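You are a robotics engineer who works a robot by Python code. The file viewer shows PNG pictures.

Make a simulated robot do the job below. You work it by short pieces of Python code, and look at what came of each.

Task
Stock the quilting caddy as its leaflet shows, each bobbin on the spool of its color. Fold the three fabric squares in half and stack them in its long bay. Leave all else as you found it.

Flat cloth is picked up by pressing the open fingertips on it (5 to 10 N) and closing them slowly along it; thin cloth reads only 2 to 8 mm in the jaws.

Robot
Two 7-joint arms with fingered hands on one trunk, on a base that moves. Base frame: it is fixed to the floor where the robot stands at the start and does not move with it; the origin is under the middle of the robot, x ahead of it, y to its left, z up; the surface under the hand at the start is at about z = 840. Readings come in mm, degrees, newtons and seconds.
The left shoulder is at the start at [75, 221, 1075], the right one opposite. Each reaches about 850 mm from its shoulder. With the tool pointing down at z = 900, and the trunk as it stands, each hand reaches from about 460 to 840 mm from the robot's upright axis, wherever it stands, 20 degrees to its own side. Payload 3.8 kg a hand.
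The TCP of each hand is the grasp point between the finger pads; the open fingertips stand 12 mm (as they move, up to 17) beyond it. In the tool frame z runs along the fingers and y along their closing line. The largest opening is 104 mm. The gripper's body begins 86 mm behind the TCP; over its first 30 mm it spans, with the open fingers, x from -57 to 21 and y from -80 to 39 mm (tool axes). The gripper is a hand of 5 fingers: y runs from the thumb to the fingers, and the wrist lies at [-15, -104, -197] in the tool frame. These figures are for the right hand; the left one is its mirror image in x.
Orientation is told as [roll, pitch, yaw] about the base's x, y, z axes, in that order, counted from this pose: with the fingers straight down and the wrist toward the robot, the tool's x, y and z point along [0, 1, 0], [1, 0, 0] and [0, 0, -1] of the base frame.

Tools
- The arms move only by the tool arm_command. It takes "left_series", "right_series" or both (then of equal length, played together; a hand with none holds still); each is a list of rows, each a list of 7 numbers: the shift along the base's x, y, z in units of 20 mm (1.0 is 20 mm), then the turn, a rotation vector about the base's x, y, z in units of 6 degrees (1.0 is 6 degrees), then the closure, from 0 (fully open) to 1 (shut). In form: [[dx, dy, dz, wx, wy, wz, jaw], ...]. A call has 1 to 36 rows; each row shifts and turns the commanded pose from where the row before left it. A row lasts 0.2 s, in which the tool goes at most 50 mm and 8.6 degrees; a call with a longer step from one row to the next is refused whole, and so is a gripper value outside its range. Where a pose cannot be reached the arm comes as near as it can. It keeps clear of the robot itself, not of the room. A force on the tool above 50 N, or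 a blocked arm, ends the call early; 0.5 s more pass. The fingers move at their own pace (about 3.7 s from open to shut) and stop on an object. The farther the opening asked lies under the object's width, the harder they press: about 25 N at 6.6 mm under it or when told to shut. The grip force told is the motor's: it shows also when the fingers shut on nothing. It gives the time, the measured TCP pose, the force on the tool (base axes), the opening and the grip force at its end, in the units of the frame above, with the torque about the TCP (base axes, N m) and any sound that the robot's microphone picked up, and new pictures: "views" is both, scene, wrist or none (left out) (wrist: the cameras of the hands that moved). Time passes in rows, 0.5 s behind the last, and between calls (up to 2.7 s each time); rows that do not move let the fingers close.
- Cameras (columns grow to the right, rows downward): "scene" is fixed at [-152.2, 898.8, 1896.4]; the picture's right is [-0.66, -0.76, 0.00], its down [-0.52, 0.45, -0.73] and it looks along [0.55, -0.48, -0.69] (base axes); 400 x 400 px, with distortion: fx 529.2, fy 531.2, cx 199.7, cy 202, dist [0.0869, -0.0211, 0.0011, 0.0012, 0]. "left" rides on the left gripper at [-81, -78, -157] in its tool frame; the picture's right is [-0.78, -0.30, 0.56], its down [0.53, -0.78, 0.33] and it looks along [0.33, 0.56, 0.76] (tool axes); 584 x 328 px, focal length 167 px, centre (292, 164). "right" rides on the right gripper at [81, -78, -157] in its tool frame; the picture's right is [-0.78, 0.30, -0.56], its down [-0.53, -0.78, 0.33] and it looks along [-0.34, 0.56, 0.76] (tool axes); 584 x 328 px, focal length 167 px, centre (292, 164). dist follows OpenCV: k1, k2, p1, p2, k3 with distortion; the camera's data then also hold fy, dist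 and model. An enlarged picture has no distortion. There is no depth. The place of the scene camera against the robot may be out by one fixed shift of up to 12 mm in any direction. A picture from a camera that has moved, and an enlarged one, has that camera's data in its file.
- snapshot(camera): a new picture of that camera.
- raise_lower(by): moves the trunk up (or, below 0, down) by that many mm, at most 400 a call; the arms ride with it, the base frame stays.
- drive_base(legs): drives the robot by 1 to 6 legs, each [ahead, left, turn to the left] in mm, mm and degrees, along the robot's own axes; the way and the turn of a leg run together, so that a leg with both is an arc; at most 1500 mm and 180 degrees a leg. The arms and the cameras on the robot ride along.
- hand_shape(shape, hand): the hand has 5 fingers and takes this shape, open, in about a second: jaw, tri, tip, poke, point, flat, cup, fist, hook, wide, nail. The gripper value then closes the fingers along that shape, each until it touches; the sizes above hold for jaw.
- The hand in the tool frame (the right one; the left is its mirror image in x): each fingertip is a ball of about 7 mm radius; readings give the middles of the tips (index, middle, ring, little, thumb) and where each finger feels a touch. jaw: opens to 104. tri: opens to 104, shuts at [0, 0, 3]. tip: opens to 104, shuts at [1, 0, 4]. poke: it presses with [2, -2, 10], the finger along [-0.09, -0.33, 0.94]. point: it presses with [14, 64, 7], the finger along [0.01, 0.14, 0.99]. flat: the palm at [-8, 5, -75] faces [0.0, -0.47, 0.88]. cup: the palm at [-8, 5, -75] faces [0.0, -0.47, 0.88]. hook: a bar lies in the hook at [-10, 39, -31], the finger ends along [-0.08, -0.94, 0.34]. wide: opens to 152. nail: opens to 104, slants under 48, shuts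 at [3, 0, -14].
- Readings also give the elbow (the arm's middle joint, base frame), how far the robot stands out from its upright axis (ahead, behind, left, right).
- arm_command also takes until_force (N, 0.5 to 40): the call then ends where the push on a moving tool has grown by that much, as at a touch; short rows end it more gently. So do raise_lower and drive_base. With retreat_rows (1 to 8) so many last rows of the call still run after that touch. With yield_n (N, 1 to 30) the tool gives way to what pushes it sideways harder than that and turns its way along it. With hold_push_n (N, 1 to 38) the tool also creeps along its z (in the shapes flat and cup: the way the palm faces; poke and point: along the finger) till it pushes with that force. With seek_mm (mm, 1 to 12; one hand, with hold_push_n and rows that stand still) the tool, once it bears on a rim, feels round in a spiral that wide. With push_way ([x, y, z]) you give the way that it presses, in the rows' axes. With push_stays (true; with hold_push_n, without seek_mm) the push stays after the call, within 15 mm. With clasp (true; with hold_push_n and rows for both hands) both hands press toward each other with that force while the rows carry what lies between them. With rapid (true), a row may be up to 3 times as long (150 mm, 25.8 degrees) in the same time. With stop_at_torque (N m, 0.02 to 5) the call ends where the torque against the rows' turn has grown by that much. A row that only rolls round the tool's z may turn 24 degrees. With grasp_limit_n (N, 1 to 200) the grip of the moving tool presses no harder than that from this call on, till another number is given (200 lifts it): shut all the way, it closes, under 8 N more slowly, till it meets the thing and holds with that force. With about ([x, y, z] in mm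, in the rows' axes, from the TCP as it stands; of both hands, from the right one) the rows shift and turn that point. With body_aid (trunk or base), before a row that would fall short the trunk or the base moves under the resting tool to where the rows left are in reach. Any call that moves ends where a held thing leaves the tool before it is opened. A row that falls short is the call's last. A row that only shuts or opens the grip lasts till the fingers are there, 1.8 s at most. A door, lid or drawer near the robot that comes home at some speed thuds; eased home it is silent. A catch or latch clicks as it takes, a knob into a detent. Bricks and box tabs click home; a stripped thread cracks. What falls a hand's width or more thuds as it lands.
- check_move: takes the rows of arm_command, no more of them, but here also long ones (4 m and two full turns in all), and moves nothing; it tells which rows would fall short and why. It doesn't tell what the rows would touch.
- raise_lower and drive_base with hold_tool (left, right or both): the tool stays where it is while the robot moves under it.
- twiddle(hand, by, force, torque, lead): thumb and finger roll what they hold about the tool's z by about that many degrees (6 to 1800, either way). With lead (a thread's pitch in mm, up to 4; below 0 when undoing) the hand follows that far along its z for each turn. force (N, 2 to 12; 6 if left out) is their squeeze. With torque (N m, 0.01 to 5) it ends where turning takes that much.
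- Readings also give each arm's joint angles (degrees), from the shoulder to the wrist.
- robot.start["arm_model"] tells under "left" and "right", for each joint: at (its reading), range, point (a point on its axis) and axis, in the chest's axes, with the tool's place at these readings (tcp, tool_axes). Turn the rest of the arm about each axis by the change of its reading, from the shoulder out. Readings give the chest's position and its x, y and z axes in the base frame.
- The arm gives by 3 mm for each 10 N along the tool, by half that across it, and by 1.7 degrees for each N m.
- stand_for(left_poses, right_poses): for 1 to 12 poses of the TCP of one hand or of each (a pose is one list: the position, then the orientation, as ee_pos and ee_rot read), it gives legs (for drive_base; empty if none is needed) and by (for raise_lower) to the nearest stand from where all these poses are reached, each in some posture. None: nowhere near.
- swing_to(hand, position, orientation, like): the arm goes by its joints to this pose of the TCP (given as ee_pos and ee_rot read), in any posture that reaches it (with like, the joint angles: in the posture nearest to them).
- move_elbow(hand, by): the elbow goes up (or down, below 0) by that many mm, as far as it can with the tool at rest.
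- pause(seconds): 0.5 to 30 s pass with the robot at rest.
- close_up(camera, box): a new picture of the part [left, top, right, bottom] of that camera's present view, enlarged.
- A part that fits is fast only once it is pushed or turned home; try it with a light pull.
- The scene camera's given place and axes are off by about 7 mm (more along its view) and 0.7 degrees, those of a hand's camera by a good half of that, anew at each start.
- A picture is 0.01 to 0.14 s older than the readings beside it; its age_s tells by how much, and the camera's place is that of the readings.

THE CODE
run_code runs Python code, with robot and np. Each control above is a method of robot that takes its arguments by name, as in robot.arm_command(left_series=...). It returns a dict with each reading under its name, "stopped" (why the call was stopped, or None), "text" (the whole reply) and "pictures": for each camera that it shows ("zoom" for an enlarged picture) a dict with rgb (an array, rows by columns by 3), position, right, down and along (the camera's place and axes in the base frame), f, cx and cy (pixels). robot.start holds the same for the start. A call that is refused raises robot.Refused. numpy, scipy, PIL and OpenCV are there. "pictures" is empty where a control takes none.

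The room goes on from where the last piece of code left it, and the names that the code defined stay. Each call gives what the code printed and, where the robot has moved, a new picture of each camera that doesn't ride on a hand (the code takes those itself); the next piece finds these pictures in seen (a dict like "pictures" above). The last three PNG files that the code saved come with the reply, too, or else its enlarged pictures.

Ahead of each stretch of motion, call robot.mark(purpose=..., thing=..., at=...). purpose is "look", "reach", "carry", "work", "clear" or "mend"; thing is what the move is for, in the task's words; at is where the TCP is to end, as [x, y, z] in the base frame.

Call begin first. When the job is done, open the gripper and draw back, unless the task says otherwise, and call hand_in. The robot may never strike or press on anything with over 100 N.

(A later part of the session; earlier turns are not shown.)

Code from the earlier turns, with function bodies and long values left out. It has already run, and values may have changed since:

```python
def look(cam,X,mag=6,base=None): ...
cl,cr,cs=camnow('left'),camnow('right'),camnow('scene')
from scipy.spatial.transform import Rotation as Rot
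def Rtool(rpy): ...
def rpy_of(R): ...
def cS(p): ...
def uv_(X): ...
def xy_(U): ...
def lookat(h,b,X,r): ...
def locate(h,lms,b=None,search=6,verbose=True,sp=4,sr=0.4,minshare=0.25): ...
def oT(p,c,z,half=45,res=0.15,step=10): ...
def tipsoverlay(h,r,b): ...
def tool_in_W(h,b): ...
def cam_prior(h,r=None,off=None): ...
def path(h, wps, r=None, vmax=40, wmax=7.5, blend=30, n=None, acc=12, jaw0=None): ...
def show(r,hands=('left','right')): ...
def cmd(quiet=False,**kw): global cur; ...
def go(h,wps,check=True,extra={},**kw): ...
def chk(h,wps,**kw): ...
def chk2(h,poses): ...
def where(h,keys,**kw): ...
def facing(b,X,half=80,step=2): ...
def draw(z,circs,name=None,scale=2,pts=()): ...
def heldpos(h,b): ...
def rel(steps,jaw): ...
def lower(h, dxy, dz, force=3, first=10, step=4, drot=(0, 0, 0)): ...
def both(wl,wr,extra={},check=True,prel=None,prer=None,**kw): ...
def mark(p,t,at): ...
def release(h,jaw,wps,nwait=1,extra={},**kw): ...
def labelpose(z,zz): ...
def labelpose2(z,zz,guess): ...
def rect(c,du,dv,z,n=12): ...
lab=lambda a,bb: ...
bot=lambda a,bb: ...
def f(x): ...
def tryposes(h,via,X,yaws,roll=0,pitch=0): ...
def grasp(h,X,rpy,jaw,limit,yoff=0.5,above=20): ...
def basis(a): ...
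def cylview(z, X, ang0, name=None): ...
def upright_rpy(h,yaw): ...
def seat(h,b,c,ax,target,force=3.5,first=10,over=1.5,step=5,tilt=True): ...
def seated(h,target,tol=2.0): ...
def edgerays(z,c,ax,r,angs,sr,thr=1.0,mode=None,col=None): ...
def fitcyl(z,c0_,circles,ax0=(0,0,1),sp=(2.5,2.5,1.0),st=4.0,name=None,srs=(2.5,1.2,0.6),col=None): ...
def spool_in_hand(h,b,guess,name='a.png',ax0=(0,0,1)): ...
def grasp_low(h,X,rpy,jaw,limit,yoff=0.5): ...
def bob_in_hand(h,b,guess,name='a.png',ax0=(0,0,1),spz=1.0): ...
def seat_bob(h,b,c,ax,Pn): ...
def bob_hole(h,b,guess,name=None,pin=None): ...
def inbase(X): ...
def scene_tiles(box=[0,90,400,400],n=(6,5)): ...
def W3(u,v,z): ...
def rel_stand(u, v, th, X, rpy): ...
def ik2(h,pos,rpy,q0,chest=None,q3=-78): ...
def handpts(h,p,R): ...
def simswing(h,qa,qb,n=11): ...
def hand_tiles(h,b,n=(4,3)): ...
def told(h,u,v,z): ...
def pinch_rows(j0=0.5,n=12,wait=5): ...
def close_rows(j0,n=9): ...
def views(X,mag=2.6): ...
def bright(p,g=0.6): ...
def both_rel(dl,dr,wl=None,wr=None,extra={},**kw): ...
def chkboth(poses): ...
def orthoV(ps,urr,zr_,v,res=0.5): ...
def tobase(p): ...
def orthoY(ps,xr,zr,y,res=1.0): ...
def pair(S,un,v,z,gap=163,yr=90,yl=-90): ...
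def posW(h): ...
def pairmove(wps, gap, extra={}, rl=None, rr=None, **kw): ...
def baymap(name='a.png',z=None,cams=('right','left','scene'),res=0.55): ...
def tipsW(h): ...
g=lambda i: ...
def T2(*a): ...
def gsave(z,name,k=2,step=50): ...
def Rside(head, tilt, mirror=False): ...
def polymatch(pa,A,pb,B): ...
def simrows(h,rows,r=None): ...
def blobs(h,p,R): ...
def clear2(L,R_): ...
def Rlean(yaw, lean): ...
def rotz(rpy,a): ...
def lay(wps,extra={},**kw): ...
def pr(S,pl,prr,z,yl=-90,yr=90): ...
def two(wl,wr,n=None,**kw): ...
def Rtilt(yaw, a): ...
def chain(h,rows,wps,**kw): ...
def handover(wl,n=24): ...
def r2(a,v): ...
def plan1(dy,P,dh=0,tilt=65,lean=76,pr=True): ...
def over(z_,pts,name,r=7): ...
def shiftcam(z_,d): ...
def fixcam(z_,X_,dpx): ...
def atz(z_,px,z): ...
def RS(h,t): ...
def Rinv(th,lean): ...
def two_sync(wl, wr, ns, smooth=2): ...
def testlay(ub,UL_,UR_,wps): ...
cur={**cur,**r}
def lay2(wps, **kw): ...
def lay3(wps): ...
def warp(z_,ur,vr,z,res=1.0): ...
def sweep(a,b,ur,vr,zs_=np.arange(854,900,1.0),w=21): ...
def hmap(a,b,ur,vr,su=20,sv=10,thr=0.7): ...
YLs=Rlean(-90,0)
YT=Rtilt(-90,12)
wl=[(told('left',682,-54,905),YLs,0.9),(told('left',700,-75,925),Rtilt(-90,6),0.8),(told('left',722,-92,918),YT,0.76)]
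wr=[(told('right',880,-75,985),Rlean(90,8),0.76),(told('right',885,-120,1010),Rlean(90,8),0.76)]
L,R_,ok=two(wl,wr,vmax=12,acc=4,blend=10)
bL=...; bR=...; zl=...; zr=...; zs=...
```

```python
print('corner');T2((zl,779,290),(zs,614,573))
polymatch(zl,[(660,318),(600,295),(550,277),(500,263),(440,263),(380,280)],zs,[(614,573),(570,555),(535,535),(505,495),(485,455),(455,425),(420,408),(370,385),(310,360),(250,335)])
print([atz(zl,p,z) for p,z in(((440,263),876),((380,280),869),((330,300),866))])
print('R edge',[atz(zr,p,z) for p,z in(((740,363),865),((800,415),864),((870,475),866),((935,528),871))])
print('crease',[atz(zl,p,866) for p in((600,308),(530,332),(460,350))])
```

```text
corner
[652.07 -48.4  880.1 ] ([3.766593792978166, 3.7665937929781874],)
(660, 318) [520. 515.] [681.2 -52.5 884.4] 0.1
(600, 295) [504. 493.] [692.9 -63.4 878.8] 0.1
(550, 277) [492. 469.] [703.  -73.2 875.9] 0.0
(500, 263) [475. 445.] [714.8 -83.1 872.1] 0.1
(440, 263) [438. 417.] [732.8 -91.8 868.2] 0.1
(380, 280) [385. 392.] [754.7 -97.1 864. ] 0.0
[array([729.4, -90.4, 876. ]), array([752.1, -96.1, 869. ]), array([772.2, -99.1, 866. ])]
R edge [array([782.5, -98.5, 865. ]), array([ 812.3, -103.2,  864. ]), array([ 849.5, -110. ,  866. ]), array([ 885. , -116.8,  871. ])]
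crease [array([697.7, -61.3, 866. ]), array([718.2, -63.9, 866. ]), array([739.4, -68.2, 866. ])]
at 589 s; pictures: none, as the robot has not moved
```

```python
def Rscoop(yaw,tilt,lean=0):
    R=Rtool(Rtilt(-90,tilt));R=Rot.from_rotvec(-np.radians(lean)*xy_([0,1,0])).as_matrix()@R
    return rotz(list(rpy_of(R)),yaw+90)
def byidx(p,rpy,jaw):
    loc=np.array([-6.2,7+52*(1-jaw),3.7]);return (told('left',*p)-Rtool(rpy)@loc,rpy,jaw)
wl=[byidx((708,-101,885),Rscoop(-120,12),0.76),byidx((709,-98,870.5),Rscoop(-120,12),0.76),byidx((716,-80,870.5),Rscoop(-115,12),0.78),byidx((723,-70,872),Rscoop(-108,10),0.82)]
rows=path('left',wl,vmax=8,acc=3,blend=3)
c=clear2(rows,rel([(0,0,0)]*len(rows),0.76));t=robot.check_move(left_series=rows)['text'].split('\n')[0];print(len(rows),min(x[0] for x in c),t)
if t.startswith('every') and min(x[0] for x in c)>10:
    mark('mend','blue fabric square',wl[-1][0])
    r=cmd(left_series=rows)
    print(tipsW('left'))
    bR=cam_prior('right');bL=cam_prior('left')
    zr=lookat('right',bR,W3(785,-85,875),100);zl=lookat('left',bL,W3(730,-70,875),55);zs=cS(look('scene',W3(740,-80,880),5,cS(cs)))
    gsave(zr,'a.png');gsave(zl,'b.png');gsave(zs,'c.png')
```

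```text
13 54 every row is in reach
t 592.5 stopped None {}
  left [716.6, 151.8, 881.3] [0.0, 9.9, -91.4] F [0.1, 0.8, 0.3] open 19.8 grip 0.0 elbow [467.2, 413.9, 1092.0] q [104.9, 1.3, -91.2, 58.6, 113.9, -73.2, -53.4]
  * left joints allow a turn about the tool's z of: [20.0, -160.0]
[[723.58 -70.6  872.36]
 [738.19 -75.81 871.35]
 [755.1  -80.72 876.3 ]
 [767.97 -90.08 887.  ]
 [739.06 -39.8  879.11]]
at 592 s; pictures: scene, a.png, b.png, c.png
```

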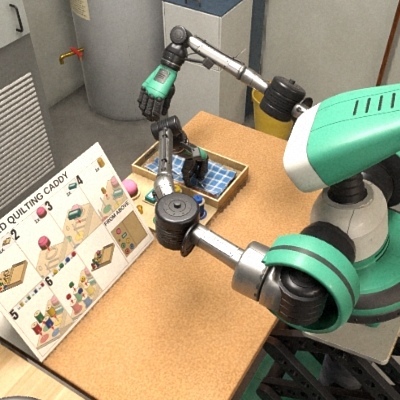

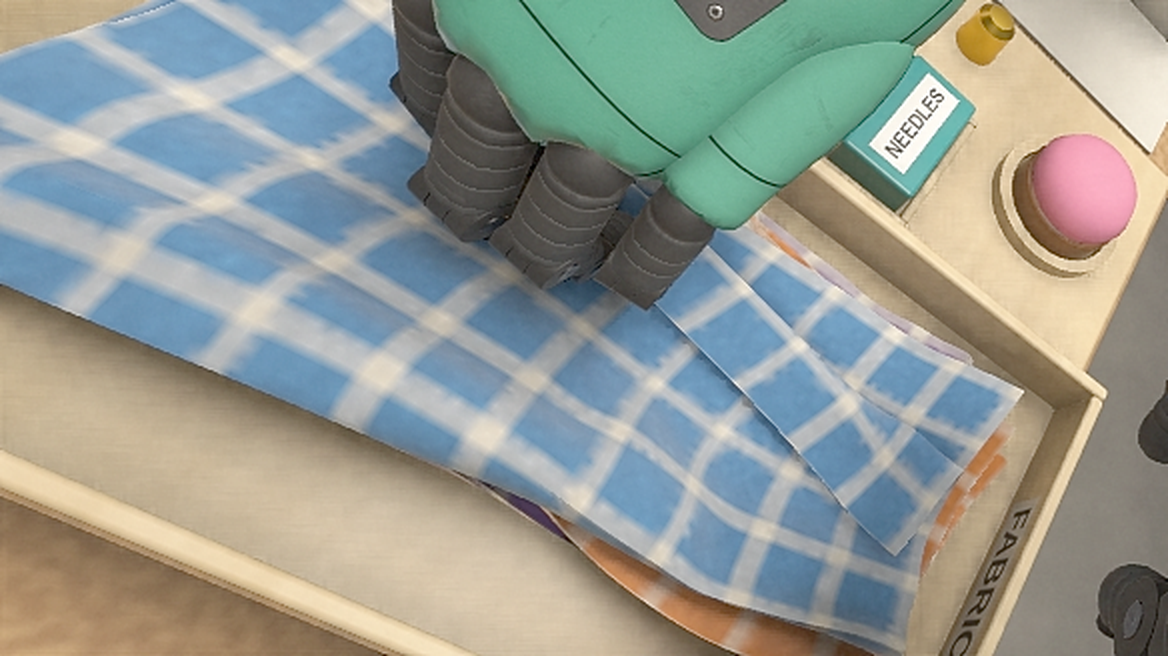

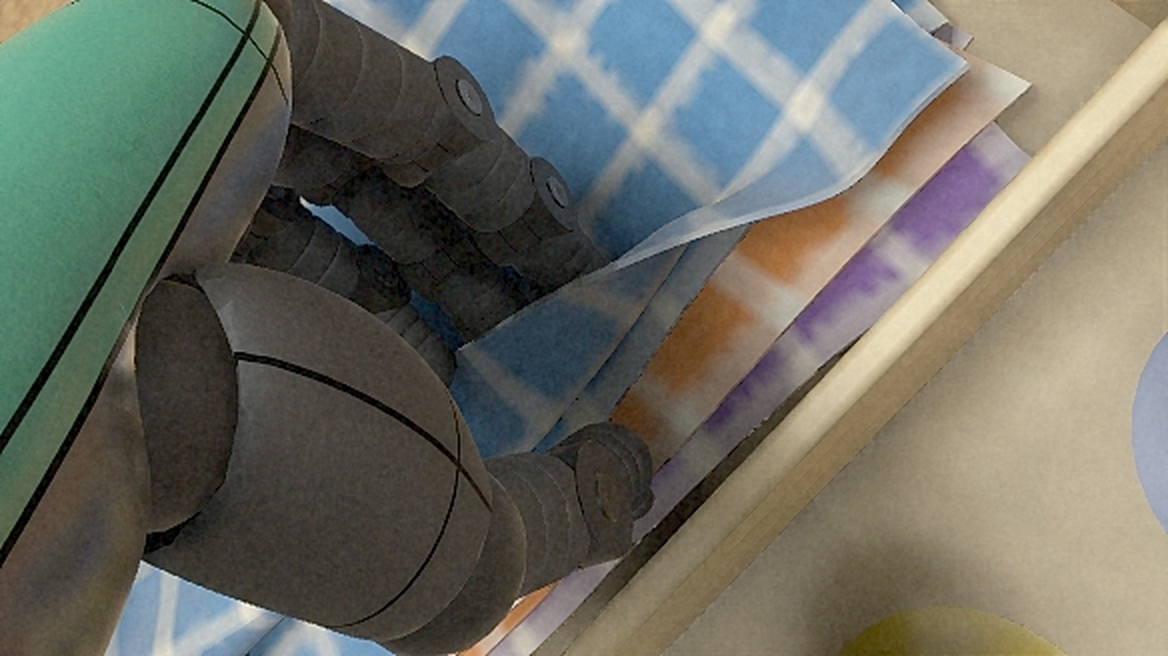

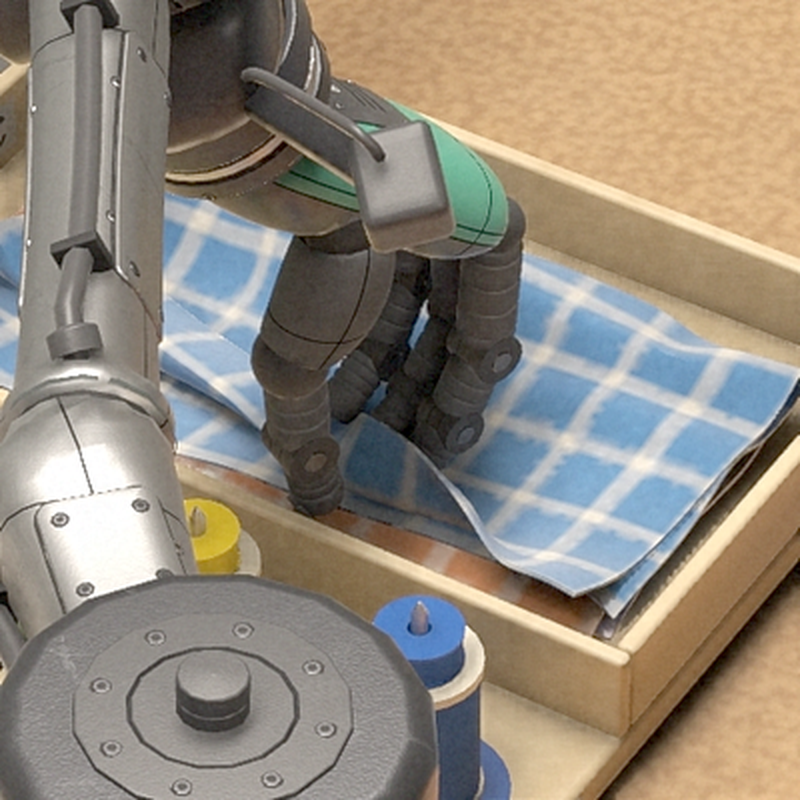

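```python
p0=posW('left');print(p0)
Rp=Rscoop(-104,8)
rows=path('left',[(told('left',730,-57,882),Rp,1.0)],n=3,vmax=8,acc=3)
rows=[x[:6]+[1.0] for x in rows]+rel([(0,0,0)]*2,1.0)
rows=chain('left',rows,[(told('left',726,-55,915),Rscoop(-96,15),1.0)],vmax=8,acc=3)
mark('mend','blue fabric square',W3(726,-55,915))
print(robot.check_move(left_series=rows)['text'][:60])
r=cmd(left_series=rows,grasp_limit_n=8)
print(cur['left_fingertips'])
bR=cam_prior('right');bL=cam_prior('left')
zr=lookat('right',bR,W3(795,-85,880),100);zl=lookat('left',bL,W3(730,-70,885),90);zs=cS(look('scene',W3(770,-80,880),4,cS(cs)))
gsave(zr,'a.png');gsave(zl,'b.png');gsave(zs,'c.png')
```

```text
[733.51 -56.9  878.61]
every row is in reach
left fingertips at the last pose, as n
t 595.1 stopped None {}
  left [709.7, 151.4, 918.0] [0.2, 14.7, -80.2] F [0.3, 0.3, 0.3] open 0.0 grip 7.9 elbow [464.0, 417.0, 1120.0] q [110.6, 1.9, -92.1, 63.3, 110.9, -73.7, -36.5]
  * left joints allow a turn about the tool's z of: [30.0, -120.0]
[[-7.2, 4.4, 4.5], [10.9, 0.5, 4.5], [27.5, -0.5, 0.0], [42.7, 1.7, -11.9], [-1.1, -7.4, 3.7]]
at 595 s; pictures: scene, a.png, b.png, c.png
```

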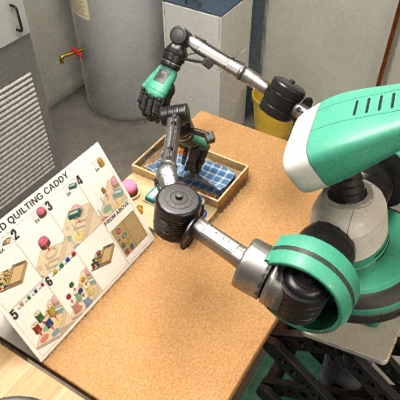

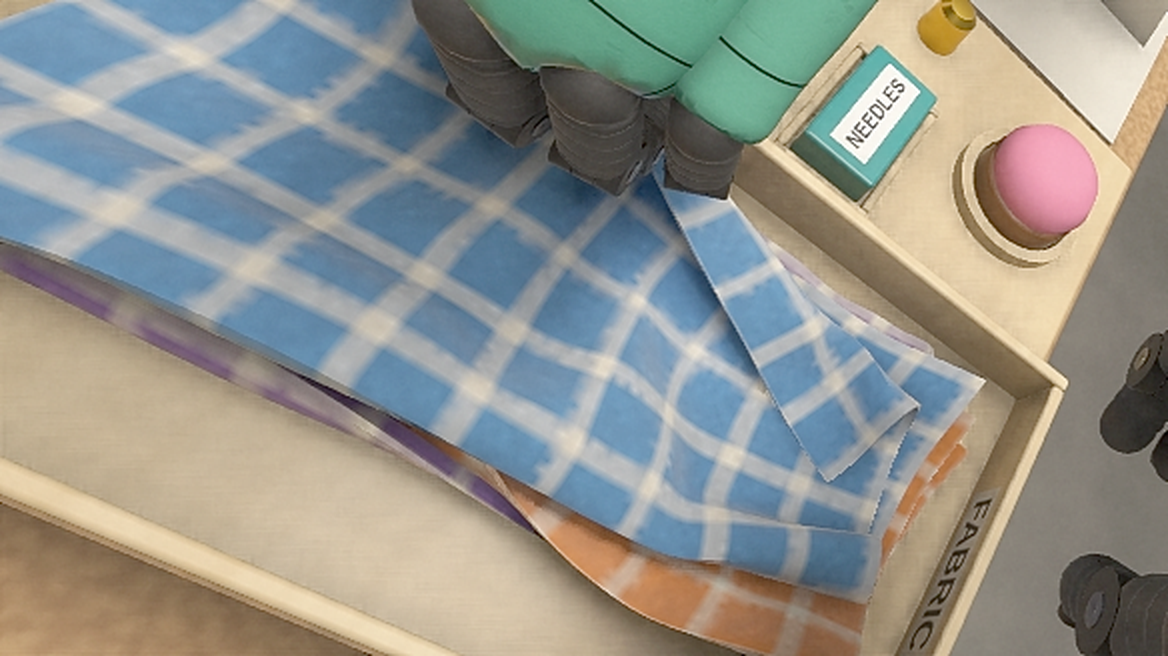

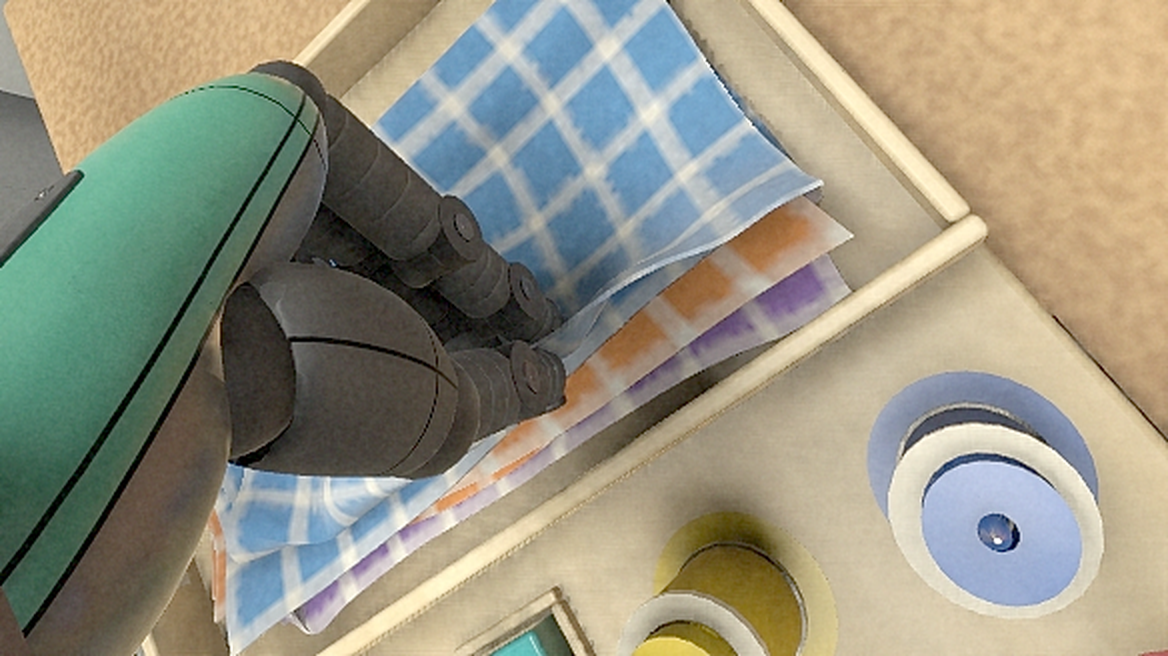

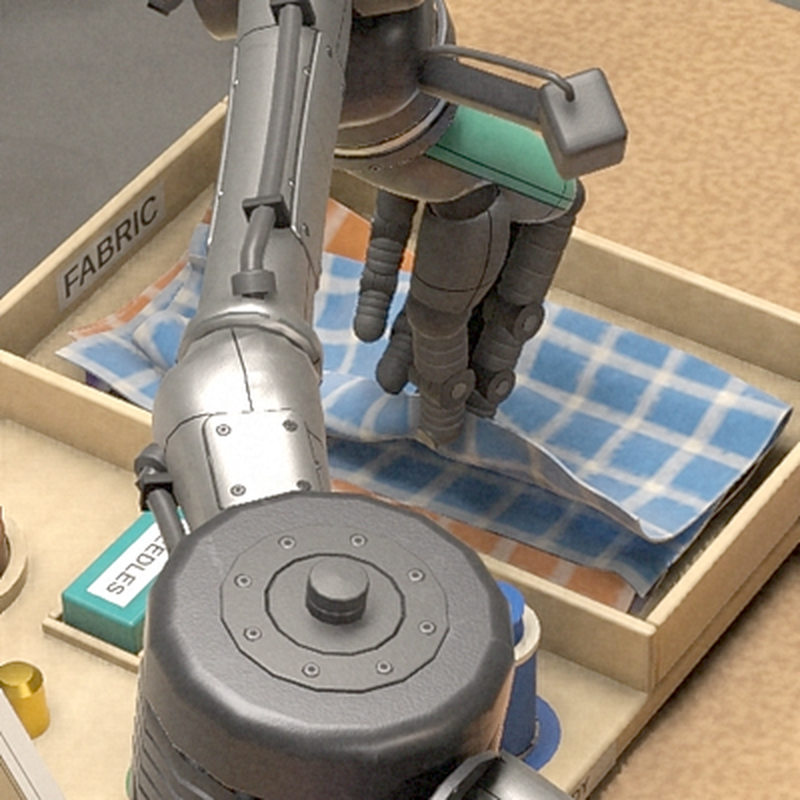

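```python
X=W3(865,-85,885)
zr=lookat('right',bR,X,50);zl=lookat('left',bL,X,60);zs=cS(look('scene',X,6,cS(cs)))
gsave(zr,'a.png');gsave(zl,'b.png');gsave(zs,'c.png')
print(uv_(np.array(bR['position'])),uv_(np.array(bL['position'])))
```

```text
[ 785.25 -201.68 1153.19] [ 646.4   -12.68 1093.51]
at 595 s; pictures: a.png, b.png, c.png
```

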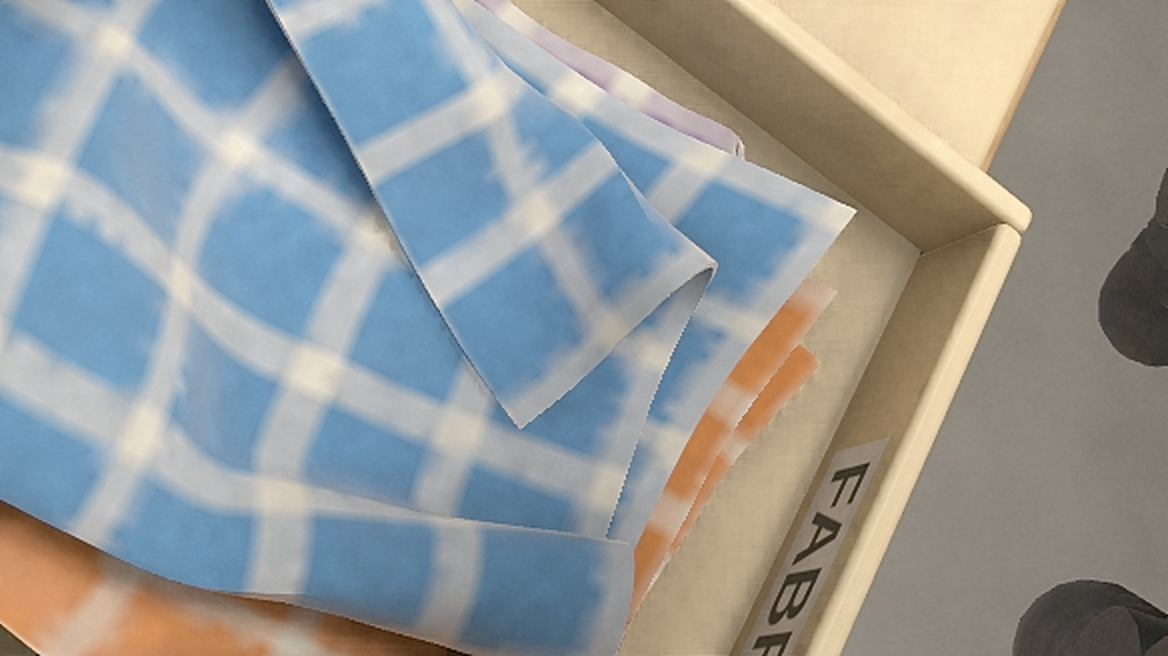

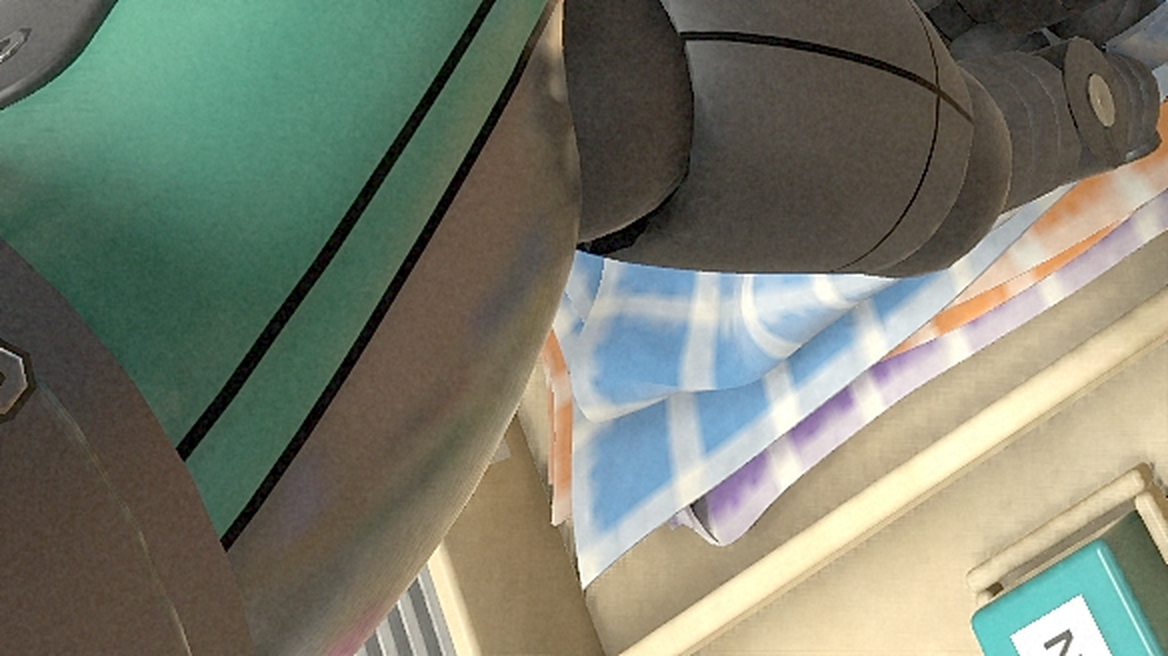

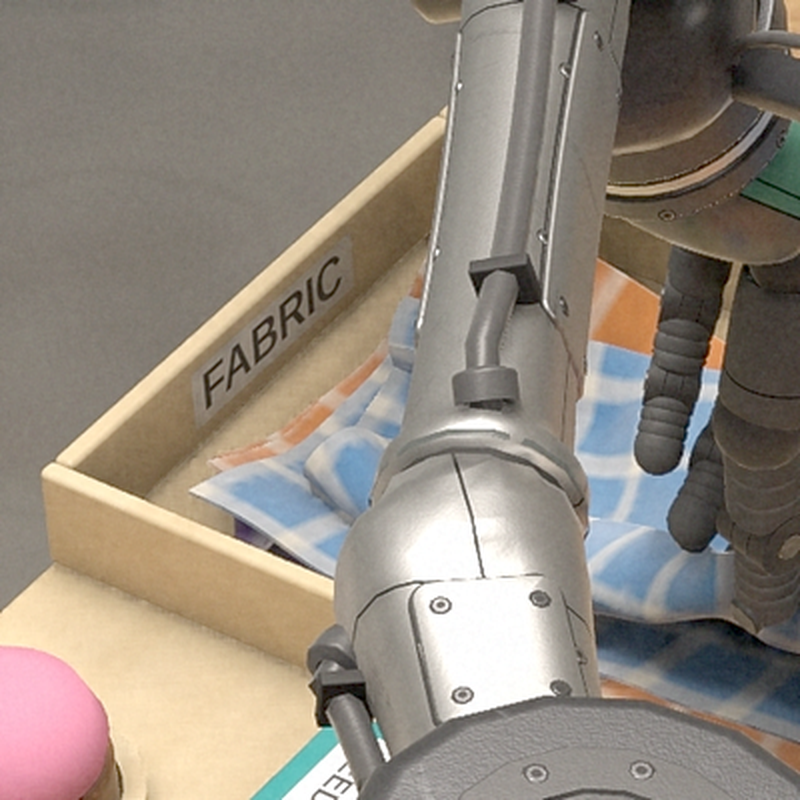

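```python
print('crease end');T2((zr,715,265),(zl,590,418));T2((zr,715,265),(zs,310,478))
print('x1');T2((zr,612,333),(zl,590,308));print('x2');T2((zr,543,215),(zl,700,305));print('x3');T2((zr,488,100),(zl,760,325))
print('bottom corner');T2((zr,856,209),(zs,190,491));T2((zr,856,209),(zl,583,588))
for nm,p in(('corner',(522,428)),('e1',(432,298)),('e2',(365,172)),('e3',(283,18))):print(nm,[atz(zr,p,z) for z in(868,876,884)])
print('hump');T2((zr,632,545),(zs,392,330))
zr2=lookat('right',bR,W3(800,-75,890),60);gsave(zr2,'a.png')
polymatch(zs,[(592,520),(640,530),(668,535)],zr2,[(0,0),(1168,656)]) if 0 else None
```

```text
crease end
[874.7  -65.66 880.17] ([0.24614726890972163, 0.24614726890954436],)
[876.92 -61.38 871.16] ([0.9133113187357321, 0.9133113187357068],)
x1
[866.14 -84.69 877.58] ([0.055891464269062274, 0.055891464269135854],)
x2
[847.4  -72.21 870.57] ([1.1619289264167596, 1.1619289264169559],)
x3
[830.58 -61.54 874.64] ([0.6475183139525771, 0.6475183139526028],)
bottom corner
[894.94 -37.28 875.49] ([0.21842798639395572, 0.21842798639372168],)
[893.22 -39.65 879.49] ([0.10860279946535041, 0.10860279946536534],)
corner [array([ 864.1, -102.3,  868. ]), array([ 861.9, -105.1,  876. ]), array([ 859.7, -107.9,  884. ])]
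e1 [array([841.2, -92.4, 868. ]), array([839.6, -95.4, 876. ]), array([838. , -98.5, 884. ])]
e2 [array([822. , -81.1, 868. ]), array([821. , -84.5, 876. ]), array([820. , -87.9, 884. ])]
e3 [array([799. , -67.6, 868. ]), array([798.6, -71.3, 876. ]), array([798.2, -75.1, 884. ])]
hump
[ 885.8  -112.69  879.23] ([0.24849254385546493, 0.24849254385558506],)
at 595 s; pictures: a.png
```

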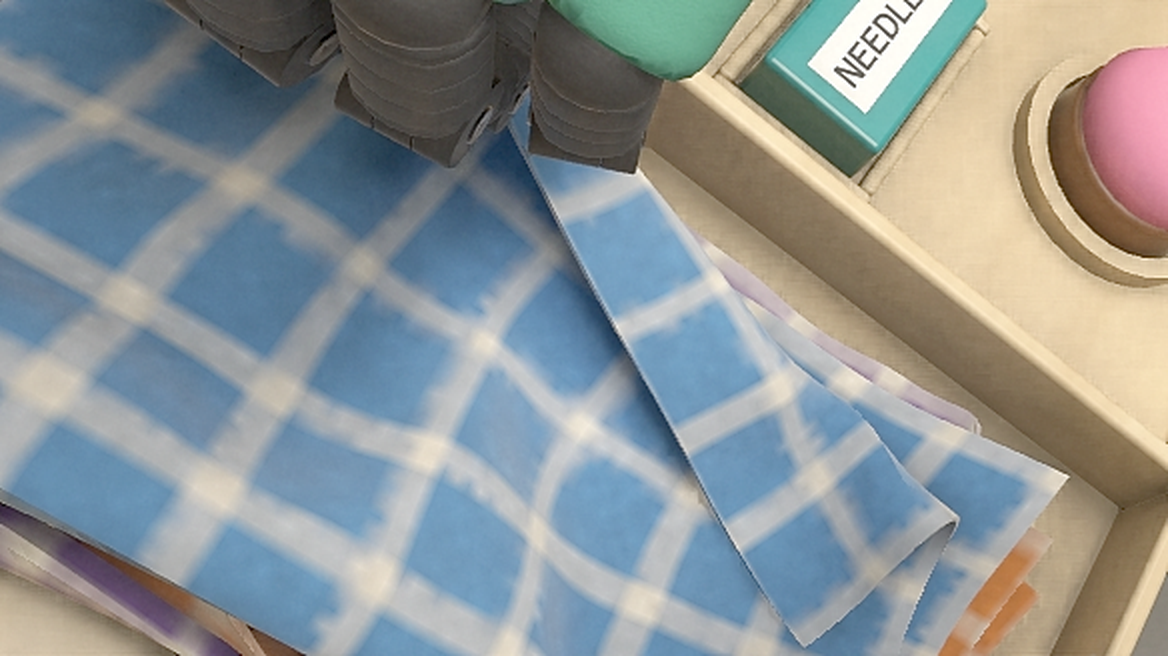

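```python
def RscoopR(yaw,tilt,lean=0):
    R=Rtool(Rtilt(90,tilt));R=Rot.from_rotvec(-np.radians(lean)*xy_([0,1,0])).as_matrix()@R
    return rotz(list(rpy_of(R)),yaw-90)
def byth(p,rpy,jaw):
    loc=np.array([0,-(7.5+52*(1-jaw)),3]);return (told('right',*p)-Rtool(rpy)@loc,rpy,jaw)
pl=posW('left');print(pl)
RT_=RscoopR(80,20,2)
wr=[byth((835,-115,940),RT_,0.74),byth((816,-101,900),RT_,0.74)]
wl=[(told('left',*pl),Rscoop(-96,8,12),1.0)]
L,R_,ok=two(wl,wr,vmax=14,acc=4,blend=10)
print(clear2(L,R_))
```

```text
[726.77 -55.35 915.31]
13 clear 29 gap 95 199 every row is in reach
[(82, 199), (81, 197), (79, 191), (76, 182), (72, 170), (69, 157), (64, 145), (55, 133), (47, 122), (41, 112), (35, 104), (31, 99), (30, 96), (29, 95)]
at 595 s; pictures: scene
```

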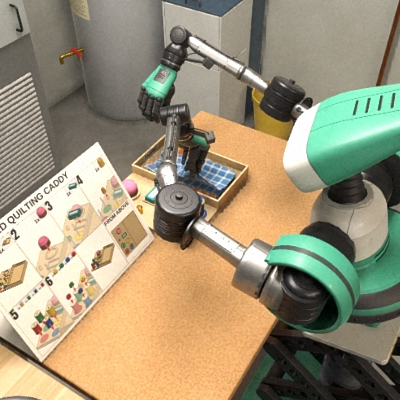

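```python
mark('mend','blue fabric square',wr[-1][0])
zr_old=zr2
r=cmd(left_series=L,right_series=R_)
tw=tipsW('right');print(tw)
bR=cam_prior('right');bL=cam_prior('left')
X=W3(825,-80,880)
zr=lookat('right',bR,X,60);zl=lookat('left',bL,X,70);zs=cS(look('scene',X,6,cS(cs)))
gsave(zr,'a.png');over(zl,tw,'b.png');over(zs,tw,'c.png')
print(uv_(np.array(bR['position'])))
```

```text
t 598.5 stopped None {}
  left [709.2, 151.8, 917.9] [12.0, 7.8, -77.8] F [0.4, 0.7, 0.3] open 0.0 grip 7.7 elbow [447.0, 466.9, 1124.9] q [111.7, 12.2, -93.8, 81.9, 102.5, -58.4, -30.3]
  right [810.4, 146.5, 910.4] [-2.0, -19.5, 97.1] F [0.1, -0.2, 0.3] open 27.0 grip 0.0 elbow [560.9, -183.2, 1006.1] q [79.2, 42.8, -54.0, 70.6, 115.9, -72.3, -64.2]
  * left joints allow a turn about the tool's z of: [60.0, -160.0]
  * right joints allow a turn about the tool's z of: [230.0, -60.0]
[[ 816.06  -61.27  912.28]
 [ 833.5   -62.95  913.32]
 [ 850.11  -67.66  917.5 ]
 [ 862.79  -71.67  930.46]
 [ 816.96 -101.88  899.57]]
[484. 387.] 34; [434. 420.] 33; [373. 438.] 32; [286. 459.] 33; [471. 212.] 31; 
[380. 348.] 29; [325. 317.] 29; [279. 271.] 29; [243. 204.] 29; [471. 298.] 28; 
[ 715.39 -194.59 1027.22]
at 599 s; pictures: scene, a.png, b.png, c.png
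```

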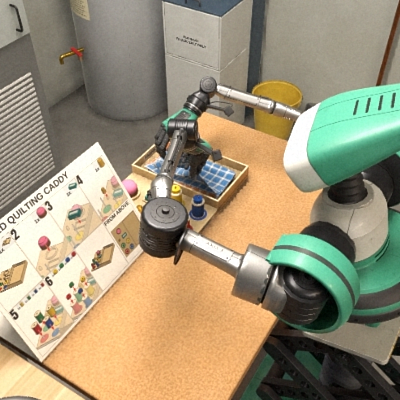

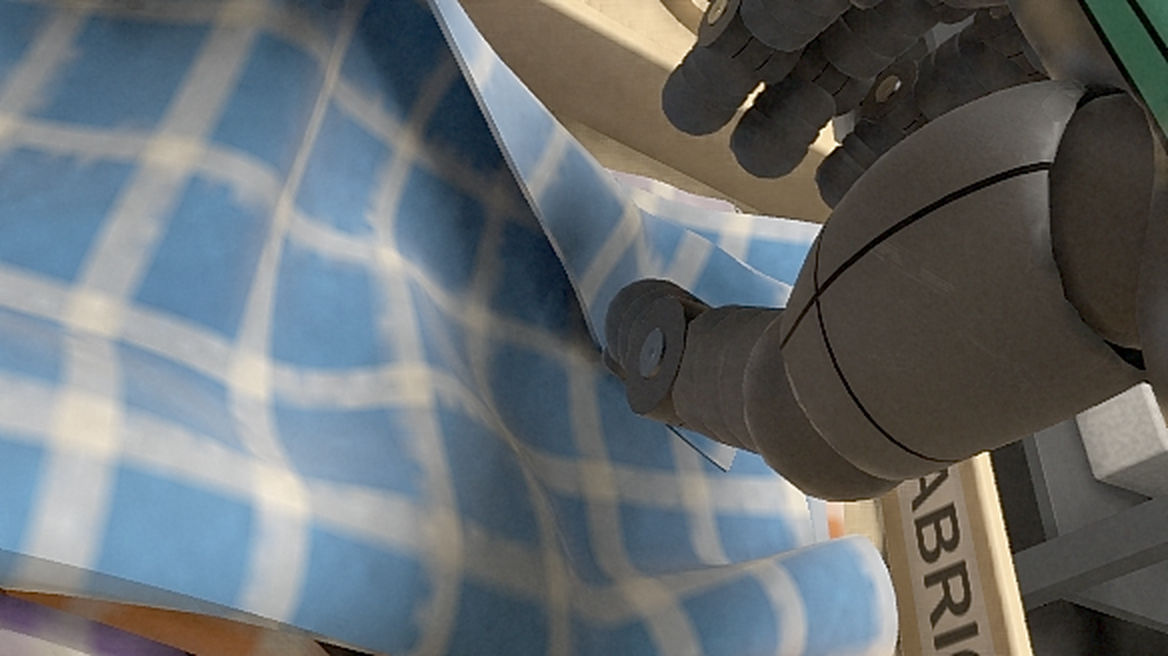

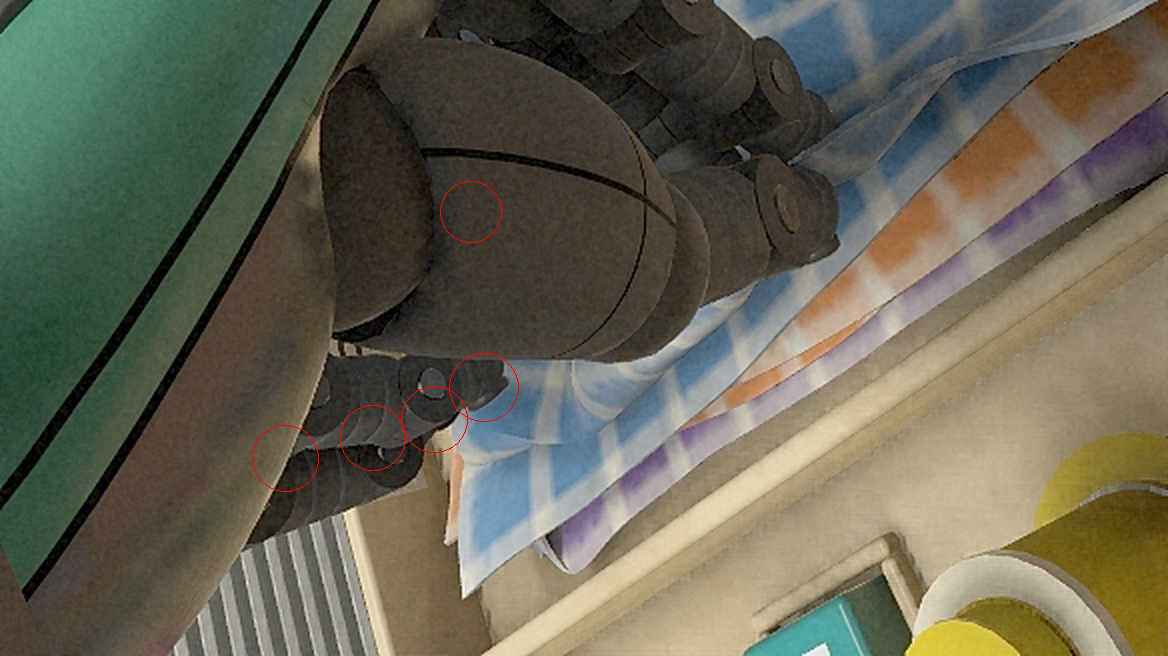

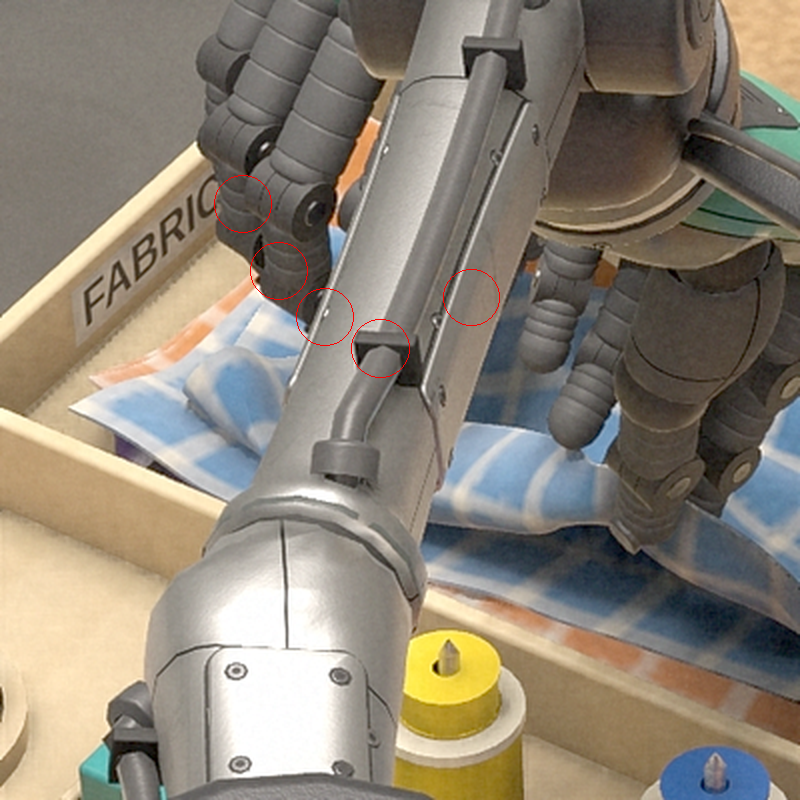

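```python
print('corner');T2((zr_old,805,645),(zr,727,471))
print('edge');polymatch(zr_old,[(728,535),(680,447),(620,332),(563,220)],zr,[(727,471),(668,427),(620,375),(600,345),(575,290),(527,200),(480,100),(430,0)])
hmap(zr_old,zr,(770,880),(-140,-70),su=10,thr=0.75)
```

```text
corner
[864.92 -99.57 862.95] ([0.727279227080366, 0.727279227080453],)
edge
(728, 535) [633. 389.] [839.5 -90.4 865.2] 0.0
(680, 447) [584. 310.] [821.1 -84.3 874.1] 0.1
(620, 332) [528. 202.] [799.1 -77.6 887.4] 0.0
(563, 220) [477.  94.] [780.1 -72.3 900.1] 0.1
   v  -70  -80  -90 -100 -110 -120 -130 -140
 880    .    .    .    .    .    .    .    .
 870    .    .    .    .    .    .    .    .
 860    .    .    .    .    .    .    .    .
 850    .    .    .    .    .    .    .    .
 840    .    .    .  861    .    .    .    .
 830    .    .    .  862  865    .    .    .
 820    .    .  863  865    .    .    .    .
 810  885  864  865    .    .    .    .    .
 800    .  865    .    .    .    .    .  884
 790  871  869    .    .  879  883  885    .
 780  871  870  872  876  878  883    .  889
 770    .    .  876  876  876    .    .  889
at 599 s; pictures: none, as the robot has not moved
```

```python
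wr=[byth((811,-98,880),RT_,0.74),byth((811,-94,874),RT_,0.75),byth((816,-77,873.5),RT_,0.82),byth((842,-71,874),RscoopR(82,20,2),0.86)]
rows=path('right',wr,vmax=7,acc=3,blend=4)
c=clear2(rel([(0,0,0)]*len(rows),1.0),rows);t=robot.check_move(right_series=rows)['text'].split('\n')[0];print(len(rows),min(x[0] for x in c),t)
if t.startswith('every') and min(x[0] for x in c)>10:
    mark('mend','blue fabric square',wr[-1][0])
    r=cmd(right_series=rows)
    tw=tipsW('right');print(tw)
    bR=cam_prior('right');bL=cam_prior('left')
    X=W3(850,-70,880)
    zr=lookat('right',bR,X,55);zl=lookat('left',bL,X,70);zs=cS(look('scene',X,6,cS(cs)))
    gsave(zr,'a.png');gsave(zl,'b.png');gsave(zs,'c.png')
```

```text
12 27 every row is in reach
t 601.5 stopped None {}
  right [826.7, 176.1, 883.5] [-2.3, -20.2, 98.7] F [-0.1, -0.4, 0.2] open 10.5 grip 0.0 elbow [572.1, -145.1, 998.0] q [79.5, 34.9, -54.2, 60.5, 114.2, -72.8, -69.8]
  * right joints allow a turn about the tool's z of: [80.0, -30.0]
[[838.83 -47.67 883.29]
 [855.08 -48.46 883.95]
 [871.1  -55.88 886.05]
 [885.62 -59.6  899.57]
 [840.63 -65.65 878.38]]
at 603 s; pictures: scene, a.png, b.png, c.png
```

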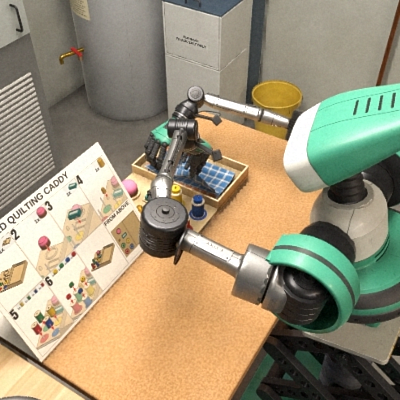

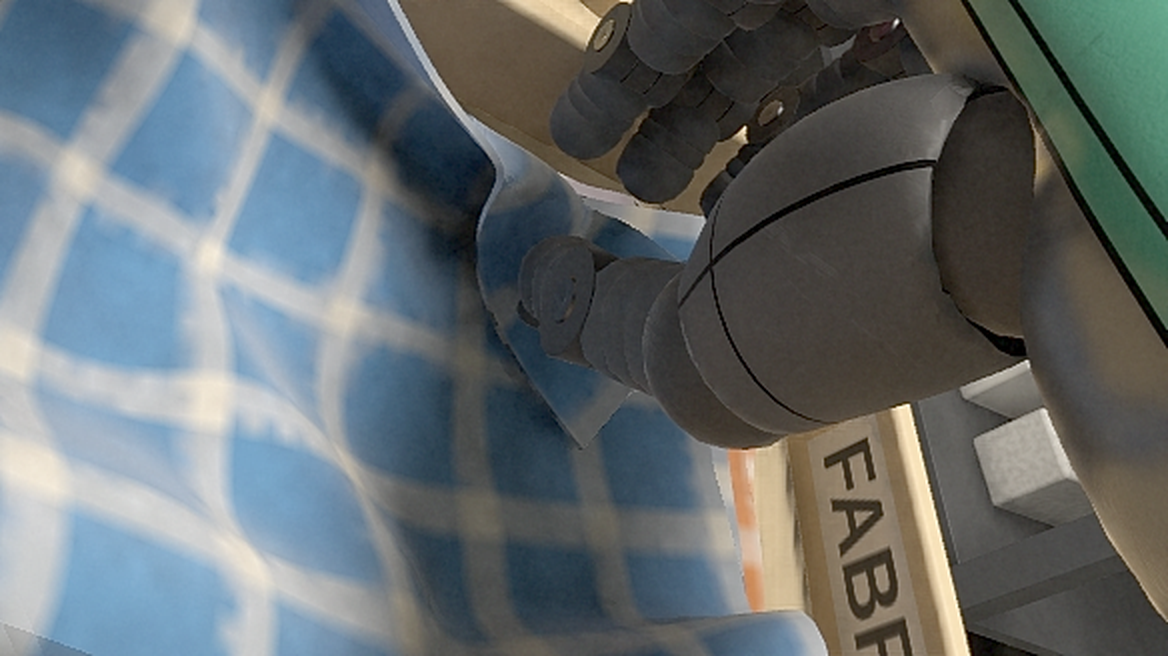

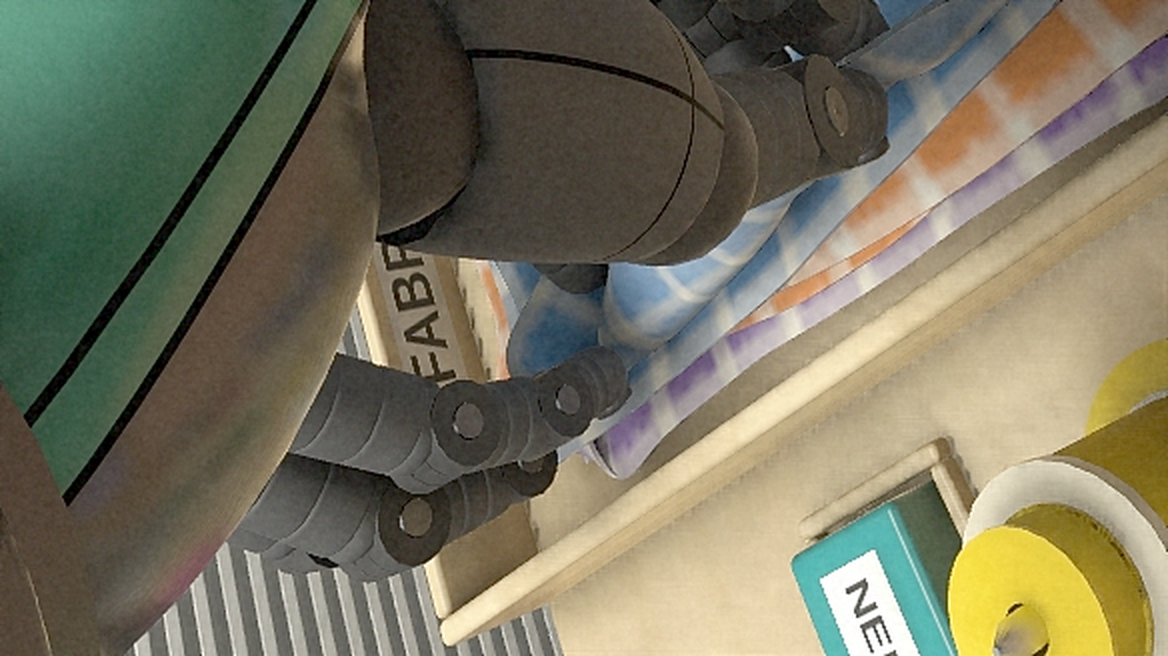

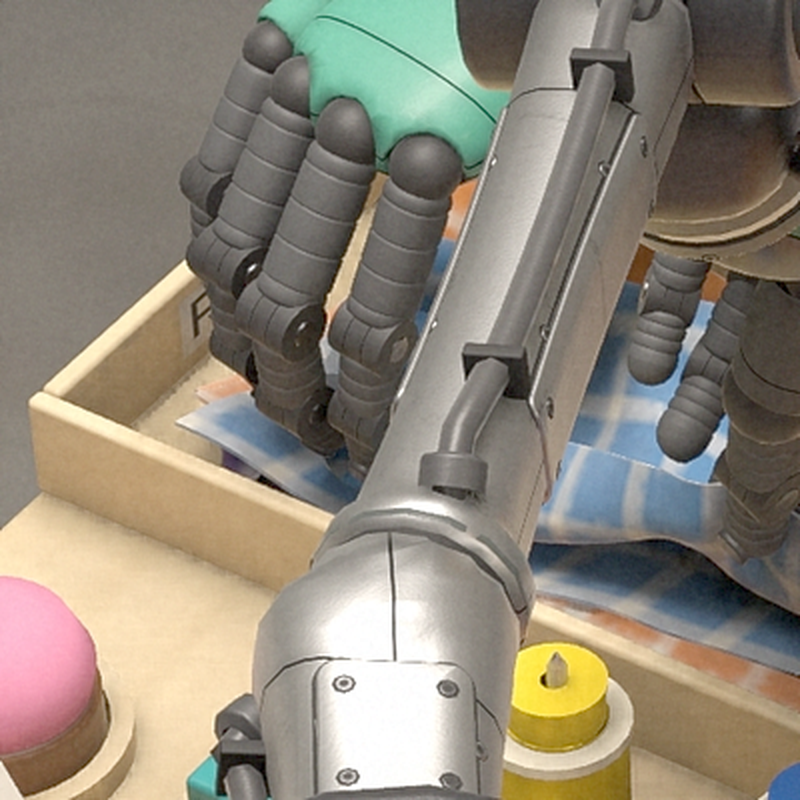

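```python
for p in((400,15),(440,85),(470,120),(497,170),(480,215),(478,260),(490,310),(530,380),(580,447)):print(p,[atz(zr,p,z) for z in(865,873,881,890)])
print(uv_(np.array(bR['position'])),cur['right_opening'],cur['right_fingertips'])
zr3=lookat('right',bR,W3(825,-70,878),28);over(zr3,tipsW('right'),'a.png')
zl3=lookat('left',bL,W3(830,-62,878),40);over(zl3,tipsW('right'),'b.png')
```

```text
(400, 15) [array([808.8, -20.6, 865. ]), array([804.8, -29.8, 873. ]), array([800.7, -39.1, 881. ]), array([796.2, -49.5, 890. ])]
(440, 85) [array([819.4, -32.5, 865. ]), array([814.8, -41. , 873. ]), array([810.1, -49.6, 881. ]), array([804.8, -59.2, 890. ])]
(470, 120) [array([826.8, -37.1, 865. ]), array([821.7, -45.4, 873. ]), array([816.6, -53.6, 881. ]), array([810.8, -62.9, 890. ])]
(497, 170) [array([833.7, -45.5, 865. ]), array([828.2, -53.3, 873. ]), array([822.7, -61. , 881. ]), array([816.4, -69.7, 890. ])]
(480, 215) [array([830.7, -57.1, 865. ]), array([825.4, -64.2, 873. ]), array([820. , -71.2, 881. ]), array([814. , -79.2, 890. ])]
(478, 260) [array([831.1, -66.3, 865. ]), array([825.7, -72.8, 873. ]), array([820.3, -79.4, 881. ]), array([814.3, -86.7, 890. ])]
(490, 310) [array([834.2, -74.8, 865. ]), array([828.7, -80.8, 873. ]), array([823.1, -86.8, 881. ]), array([816.9, -93.5, 890. ])]
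(530, 380) [array([843.1, -84.3, 865. ]), array([837. , -89.8, 873. ]), array([830.9, -95.2, 881. ]), array([ 824. , -101.3,  890. ])]
(580, 447) [array([853.8, -92.5, 865. ]), array([847. , -97.4, 873. ]), array([ 840.3, -102.3,  881. ]), array([ 832.7, -107.9,  890. ])]
[ 741.54 -174.74  998.34] 10.5 [[5.7, 9.7, 2.6], [-10.5, 11.2, 3.1], [-27.5, 7.0, 0.0], [-42.9, 10.0, -12.7], [1.5, -8.5, 1.3]]
[771. 146.] 71; [897. 215.] 69; [1030.  325.] 69; [1231.  349.] 70; [752. 328.] 75; 
[537. 448.] 52; [467. 495.] 51; [378. 495.] 49; [238. 536.] 49; [513. 321.] 50;
at 603 s; pictures: a.png, b.png
```

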